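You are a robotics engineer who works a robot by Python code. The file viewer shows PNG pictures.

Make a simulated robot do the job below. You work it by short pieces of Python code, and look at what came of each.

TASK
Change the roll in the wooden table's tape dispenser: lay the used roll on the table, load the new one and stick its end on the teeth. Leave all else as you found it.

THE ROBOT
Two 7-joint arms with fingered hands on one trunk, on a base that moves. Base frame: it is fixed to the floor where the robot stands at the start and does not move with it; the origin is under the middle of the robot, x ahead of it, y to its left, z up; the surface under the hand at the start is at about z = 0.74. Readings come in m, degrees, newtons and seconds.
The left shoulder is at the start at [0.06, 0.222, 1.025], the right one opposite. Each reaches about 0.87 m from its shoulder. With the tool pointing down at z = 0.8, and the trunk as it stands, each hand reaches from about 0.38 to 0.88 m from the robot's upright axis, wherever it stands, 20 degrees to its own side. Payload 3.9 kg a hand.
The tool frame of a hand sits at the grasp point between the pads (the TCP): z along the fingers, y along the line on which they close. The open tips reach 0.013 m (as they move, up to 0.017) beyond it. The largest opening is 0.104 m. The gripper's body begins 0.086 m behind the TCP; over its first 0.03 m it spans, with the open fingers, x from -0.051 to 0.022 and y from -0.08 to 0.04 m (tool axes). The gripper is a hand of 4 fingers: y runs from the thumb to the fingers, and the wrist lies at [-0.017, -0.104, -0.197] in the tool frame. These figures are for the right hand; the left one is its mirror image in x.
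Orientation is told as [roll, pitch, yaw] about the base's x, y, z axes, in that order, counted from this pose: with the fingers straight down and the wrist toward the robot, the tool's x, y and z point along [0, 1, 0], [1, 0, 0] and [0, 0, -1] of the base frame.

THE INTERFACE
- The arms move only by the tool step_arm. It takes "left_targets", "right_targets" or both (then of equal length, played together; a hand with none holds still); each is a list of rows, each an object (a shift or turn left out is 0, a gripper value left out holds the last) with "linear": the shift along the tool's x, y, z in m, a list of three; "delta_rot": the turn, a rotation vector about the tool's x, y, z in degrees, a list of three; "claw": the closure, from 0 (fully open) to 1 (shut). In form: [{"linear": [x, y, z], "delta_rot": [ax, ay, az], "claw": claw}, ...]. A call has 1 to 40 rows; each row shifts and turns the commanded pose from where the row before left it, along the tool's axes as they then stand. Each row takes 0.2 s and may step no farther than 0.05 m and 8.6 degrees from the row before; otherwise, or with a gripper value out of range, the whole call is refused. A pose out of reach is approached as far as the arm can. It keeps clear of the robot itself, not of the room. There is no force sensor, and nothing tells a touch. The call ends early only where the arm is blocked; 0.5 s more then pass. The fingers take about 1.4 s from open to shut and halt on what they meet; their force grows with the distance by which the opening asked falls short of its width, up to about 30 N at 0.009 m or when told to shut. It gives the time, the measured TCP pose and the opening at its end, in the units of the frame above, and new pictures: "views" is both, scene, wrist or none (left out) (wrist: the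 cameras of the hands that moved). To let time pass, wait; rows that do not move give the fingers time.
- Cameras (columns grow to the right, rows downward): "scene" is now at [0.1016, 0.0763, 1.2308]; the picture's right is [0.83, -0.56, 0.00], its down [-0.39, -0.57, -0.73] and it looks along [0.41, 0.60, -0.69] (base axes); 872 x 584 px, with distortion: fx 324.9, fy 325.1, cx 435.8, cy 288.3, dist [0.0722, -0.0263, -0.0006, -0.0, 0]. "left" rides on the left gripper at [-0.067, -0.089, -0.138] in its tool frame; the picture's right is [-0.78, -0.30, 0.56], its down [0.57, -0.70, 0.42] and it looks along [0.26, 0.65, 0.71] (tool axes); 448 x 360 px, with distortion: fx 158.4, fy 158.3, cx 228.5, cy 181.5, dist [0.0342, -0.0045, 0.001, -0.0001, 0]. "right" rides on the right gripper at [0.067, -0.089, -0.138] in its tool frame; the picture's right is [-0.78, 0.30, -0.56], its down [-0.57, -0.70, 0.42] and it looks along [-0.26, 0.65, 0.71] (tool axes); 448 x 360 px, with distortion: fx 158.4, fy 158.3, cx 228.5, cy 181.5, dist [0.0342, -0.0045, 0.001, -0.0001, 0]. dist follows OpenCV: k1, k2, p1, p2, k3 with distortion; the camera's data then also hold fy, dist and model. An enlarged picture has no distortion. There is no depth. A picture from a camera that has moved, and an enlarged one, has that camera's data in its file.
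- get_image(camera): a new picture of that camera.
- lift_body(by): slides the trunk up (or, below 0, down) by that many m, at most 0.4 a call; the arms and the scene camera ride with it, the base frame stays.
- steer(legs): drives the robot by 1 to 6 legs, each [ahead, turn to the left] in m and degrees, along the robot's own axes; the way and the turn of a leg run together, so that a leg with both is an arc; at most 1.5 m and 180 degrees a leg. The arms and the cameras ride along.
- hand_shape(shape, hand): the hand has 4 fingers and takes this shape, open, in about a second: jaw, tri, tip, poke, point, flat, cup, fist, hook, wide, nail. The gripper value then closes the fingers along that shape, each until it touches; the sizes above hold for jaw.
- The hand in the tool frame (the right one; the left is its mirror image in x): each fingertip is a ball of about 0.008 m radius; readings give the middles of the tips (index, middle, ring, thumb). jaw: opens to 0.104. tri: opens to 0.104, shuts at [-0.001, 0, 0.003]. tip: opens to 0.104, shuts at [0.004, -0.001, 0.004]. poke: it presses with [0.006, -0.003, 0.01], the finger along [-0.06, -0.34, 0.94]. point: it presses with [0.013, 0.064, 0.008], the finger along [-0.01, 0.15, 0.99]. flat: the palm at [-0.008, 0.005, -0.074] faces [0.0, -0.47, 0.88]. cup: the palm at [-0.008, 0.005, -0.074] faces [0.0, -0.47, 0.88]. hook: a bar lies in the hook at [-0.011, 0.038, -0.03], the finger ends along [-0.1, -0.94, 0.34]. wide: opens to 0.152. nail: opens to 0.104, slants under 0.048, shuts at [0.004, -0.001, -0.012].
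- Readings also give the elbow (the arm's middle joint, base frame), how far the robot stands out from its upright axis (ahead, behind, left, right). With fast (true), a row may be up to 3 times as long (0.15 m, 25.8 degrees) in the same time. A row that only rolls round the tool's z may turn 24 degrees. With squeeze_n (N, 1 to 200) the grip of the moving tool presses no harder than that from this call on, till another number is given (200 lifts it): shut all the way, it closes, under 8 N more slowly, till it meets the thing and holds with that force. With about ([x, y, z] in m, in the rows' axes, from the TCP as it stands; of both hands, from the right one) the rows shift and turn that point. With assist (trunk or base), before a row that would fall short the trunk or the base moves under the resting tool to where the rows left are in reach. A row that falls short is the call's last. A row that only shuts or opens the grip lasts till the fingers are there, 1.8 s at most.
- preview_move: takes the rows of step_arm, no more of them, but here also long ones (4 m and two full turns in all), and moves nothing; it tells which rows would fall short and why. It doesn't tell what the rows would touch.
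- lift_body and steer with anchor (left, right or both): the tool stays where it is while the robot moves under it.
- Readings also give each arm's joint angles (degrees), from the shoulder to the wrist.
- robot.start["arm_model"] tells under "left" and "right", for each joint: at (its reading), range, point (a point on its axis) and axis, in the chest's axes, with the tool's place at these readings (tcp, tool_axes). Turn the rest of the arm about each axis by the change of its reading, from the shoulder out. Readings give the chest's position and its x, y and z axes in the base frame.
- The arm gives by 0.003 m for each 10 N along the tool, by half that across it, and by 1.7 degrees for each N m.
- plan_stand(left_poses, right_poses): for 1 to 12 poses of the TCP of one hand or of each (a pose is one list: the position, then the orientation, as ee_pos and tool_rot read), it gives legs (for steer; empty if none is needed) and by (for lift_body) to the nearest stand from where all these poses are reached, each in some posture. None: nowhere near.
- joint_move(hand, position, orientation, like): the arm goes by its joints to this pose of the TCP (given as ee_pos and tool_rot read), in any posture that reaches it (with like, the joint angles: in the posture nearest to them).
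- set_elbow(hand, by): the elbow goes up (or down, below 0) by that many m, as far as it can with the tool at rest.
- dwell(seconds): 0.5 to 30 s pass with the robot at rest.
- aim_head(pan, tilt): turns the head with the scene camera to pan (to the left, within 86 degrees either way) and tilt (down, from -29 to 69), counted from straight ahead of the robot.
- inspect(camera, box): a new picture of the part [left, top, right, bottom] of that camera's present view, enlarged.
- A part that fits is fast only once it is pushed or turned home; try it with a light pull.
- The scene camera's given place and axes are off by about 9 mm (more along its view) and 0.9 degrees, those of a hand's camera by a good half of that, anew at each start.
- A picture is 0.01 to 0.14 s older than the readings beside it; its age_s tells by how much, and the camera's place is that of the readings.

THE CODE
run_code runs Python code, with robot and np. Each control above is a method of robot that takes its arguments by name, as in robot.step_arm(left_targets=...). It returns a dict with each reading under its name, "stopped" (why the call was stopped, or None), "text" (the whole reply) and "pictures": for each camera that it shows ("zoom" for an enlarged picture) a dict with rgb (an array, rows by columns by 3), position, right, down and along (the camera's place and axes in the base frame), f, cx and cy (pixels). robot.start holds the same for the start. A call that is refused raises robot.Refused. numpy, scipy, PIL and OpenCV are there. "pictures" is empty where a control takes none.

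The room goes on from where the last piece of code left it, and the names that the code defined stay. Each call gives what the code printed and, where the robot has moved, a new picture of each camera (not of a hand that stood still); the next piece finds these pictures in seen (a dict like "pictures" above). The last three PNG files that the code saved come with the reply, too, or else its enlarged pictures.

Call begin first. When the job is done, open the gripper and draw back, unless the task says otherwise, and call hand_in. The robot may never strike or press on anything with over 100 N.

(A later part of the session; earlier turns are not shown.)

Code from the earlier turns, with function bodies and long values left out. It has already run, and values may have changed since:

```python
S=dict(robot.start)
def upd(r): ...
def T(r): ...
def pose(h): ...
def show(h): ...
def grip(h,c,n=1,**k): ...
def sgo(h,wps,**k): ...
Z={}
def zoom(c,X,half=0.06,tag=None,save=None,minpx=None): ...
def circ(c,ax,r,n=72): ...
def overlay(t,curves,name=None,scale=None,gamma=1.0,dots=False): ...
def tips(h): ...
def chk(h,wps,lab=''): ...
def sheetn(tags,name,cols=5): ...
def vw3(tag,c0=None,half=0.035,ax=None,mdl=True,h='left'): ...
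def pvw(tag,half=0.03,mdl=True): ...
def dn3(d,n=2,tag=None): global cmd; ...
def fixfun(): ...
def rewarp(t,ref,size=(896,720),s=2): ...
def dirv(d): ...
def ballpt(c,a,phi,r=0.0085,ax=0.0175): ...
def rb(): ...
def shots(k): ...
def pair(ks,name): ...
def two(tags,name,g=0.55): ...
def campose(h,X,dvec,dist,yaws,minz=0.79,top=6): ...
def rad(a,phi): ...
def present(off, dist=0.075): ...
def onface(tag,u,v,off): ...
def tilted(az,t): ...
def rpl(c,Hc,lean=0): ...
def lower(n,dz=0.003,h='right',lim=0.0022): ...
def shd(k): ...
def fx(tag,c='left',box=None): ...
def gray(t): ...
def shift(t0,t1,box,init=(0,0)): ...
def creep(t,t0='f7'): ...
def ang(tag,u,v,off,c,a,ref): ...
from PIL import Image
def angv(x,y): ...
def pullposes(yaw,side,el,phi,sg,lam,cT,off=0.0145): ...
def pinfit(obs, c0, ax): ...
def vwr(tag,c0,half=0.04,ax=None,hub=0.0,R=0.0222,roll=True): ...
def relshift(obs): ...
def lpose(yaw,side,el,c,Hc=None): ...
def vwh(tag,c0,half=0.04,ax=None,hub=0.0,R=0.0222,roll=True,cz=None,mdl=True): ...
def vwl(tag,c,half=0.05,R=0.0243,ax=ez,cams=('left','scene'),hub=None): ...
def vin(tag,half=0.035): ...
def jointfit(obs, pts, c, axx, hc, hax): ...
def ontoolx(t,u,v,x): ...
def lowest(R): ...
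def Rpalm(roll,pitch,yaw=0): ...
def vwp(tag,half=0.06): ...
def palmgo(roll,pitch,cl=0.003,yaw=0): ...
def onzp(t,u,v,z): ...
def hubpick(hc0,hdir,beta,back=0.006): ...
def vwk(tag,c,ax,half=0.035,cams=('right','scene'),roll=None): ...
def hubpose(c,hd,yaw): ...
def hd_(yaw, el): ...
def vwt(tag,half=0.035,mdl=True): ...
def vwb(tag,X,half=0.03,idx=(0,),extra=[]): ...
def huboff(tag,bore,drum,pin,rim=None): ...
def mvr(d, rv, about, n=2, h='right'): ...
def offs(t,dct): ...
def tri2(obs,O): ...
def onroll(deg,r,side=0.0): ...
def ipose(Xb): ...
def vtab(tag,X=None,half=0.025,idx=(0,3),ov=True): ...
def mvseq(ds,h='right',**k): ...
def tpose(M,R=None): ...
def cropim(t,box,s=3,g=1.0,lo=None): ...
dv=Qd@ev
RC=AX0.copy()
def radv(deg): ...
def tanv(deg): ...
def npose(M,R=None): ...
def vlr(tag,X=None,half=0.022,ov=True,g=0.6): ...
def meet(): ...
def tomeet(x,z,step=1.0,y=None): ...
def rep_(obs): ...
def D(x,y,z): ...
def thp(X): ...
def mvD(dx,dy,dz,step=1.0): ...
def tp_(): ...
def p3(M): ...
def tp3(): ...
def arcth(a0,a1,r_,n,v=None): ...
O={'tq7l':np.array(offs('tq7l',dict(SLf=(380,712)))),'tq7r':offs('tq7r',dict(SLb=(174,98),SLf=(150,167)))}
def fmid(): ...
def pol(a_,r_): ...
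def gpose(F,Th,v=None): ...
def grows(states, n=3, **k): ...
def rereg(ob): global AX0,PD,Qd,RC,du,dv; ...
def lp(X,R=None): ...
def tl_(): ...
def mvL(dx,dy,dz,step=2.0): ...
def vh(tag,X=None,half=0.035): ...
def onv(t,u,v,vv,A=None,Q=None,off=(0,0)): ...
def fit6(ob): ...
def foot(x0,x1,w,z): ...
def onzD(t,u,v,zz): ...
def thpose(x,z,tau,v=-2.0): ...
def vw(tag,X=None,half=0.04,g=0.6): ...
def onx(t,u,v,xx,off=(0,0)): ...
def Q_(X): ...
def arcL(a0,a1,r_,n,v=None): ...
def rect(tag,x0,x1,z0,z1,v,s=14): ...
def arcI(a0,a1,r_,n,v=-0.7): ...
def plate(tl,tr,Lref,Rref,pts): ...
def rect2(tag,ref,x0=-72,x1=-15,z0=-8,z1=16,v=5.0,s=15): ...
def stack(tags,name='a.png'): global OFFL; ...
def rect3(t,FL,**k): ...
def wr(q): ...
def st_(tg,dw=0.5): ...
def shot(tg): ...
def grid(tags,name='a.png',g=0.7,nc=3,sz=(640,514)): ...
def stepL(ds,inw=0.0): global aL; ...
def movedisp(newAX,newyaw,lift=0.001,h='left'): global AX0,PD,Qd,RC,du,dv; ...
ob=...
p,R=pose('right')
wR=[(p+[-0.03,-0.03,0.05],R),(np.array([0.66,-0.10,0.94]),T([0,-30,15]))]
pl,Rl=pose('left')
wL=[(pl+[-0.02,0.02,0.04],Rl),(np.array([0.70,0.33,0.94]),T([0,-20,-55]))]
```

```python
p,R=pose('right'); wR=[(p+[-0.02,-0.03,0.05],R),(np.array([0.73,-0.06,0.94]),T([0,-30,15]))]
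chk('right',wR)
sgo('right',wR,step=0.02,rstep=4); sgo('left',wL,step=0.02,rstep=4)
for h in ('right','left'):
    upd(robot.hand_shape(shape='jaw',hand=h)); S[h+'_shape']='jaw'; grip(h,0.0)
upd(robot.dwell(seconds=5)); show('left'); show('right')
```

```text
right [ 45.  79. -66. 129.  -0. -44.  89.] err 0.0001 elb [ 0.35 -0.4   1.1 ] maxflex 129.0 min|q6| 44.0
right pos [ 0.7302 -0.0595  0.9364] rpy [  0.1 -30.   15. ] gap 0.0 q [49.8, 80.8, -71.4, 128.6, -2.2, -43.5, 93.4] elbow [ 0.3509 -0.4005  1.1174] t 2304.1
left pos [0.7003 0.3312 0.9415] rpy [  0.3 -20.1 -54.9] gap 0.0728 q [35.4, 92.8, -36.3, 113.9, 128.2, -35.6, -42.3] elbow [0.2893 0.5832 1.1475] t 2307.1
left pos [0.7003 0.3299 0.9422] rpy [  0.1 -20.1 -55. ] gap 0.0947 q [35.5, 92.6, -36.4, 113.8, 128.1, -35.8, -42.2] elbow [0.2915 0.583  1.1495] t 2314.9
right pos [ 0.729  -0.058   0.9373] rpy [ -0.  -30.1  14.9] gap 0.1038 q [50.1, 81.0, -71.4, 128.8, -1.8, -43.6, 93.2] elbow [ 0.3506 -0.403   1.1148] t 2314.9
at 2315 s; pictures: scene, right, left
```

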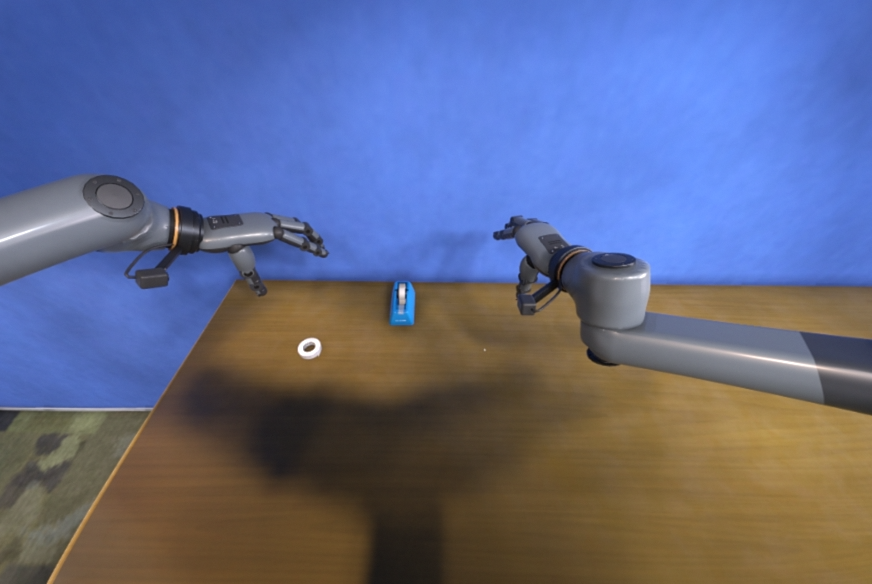

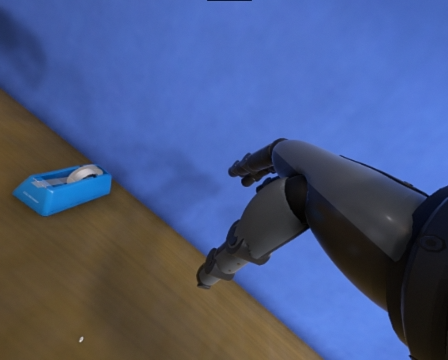

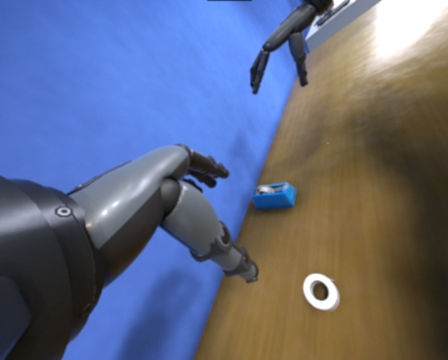

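```python
zoom('scene',D(-25,0,0),0.05,'F0',minpx=11); zoom('right',D(-40,0,8),0.035,'F1',minpx=9); zoom('left',D(-30,0,5),0.045,'F2',minpx=9); zoom('left',np.array([0.67,0.34,0.748]),0.04,'F3',minpx=9)
two(['F0','F1','F2','F3'],'a.png',0.75)
im=robot.start['pictures']['scene']['rgb']; Image.fromarray(im).save('b.png')
```

```text
at 2318 s; pictures: a.png, b.png
```

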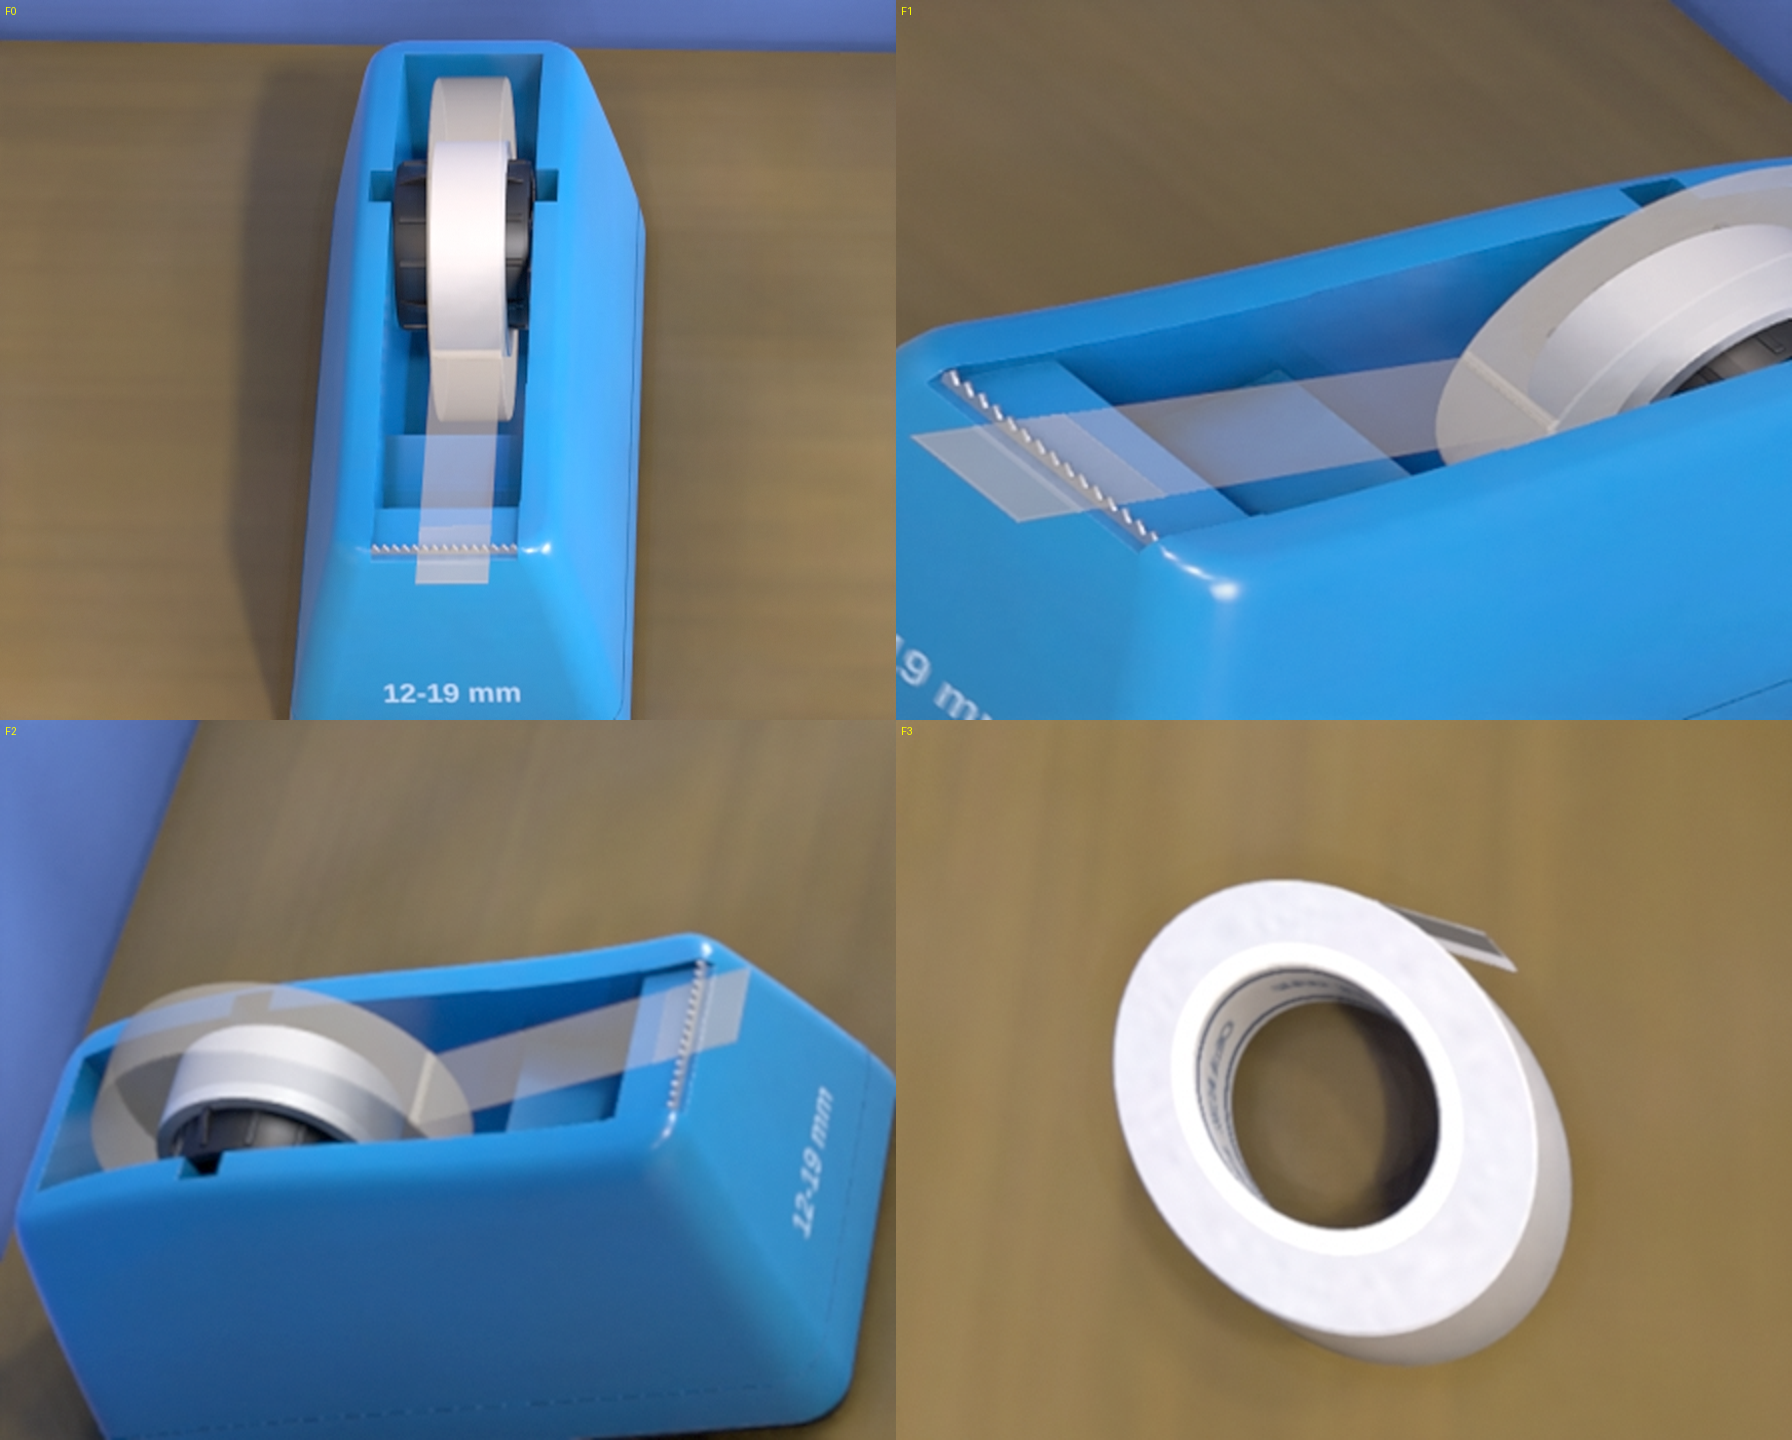

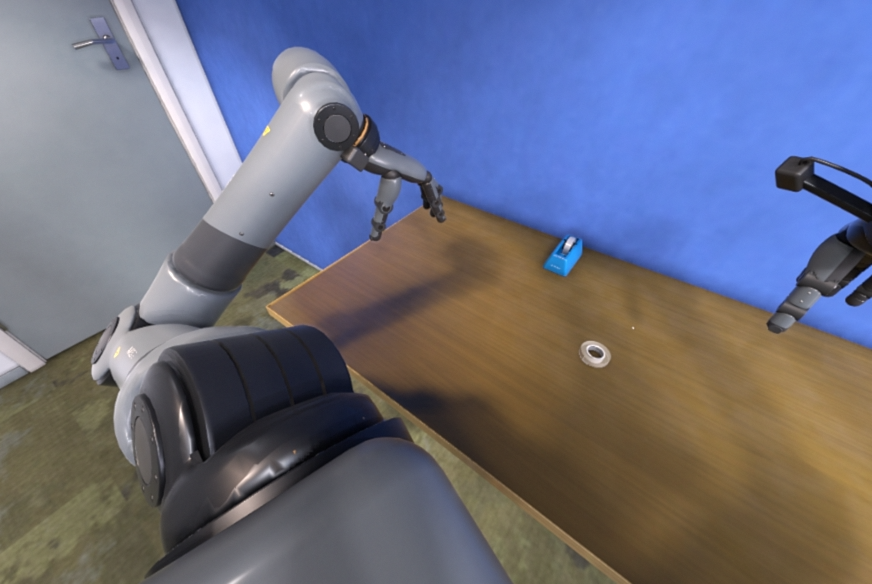

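Request:
hand_in()

```text
Handed in.
```

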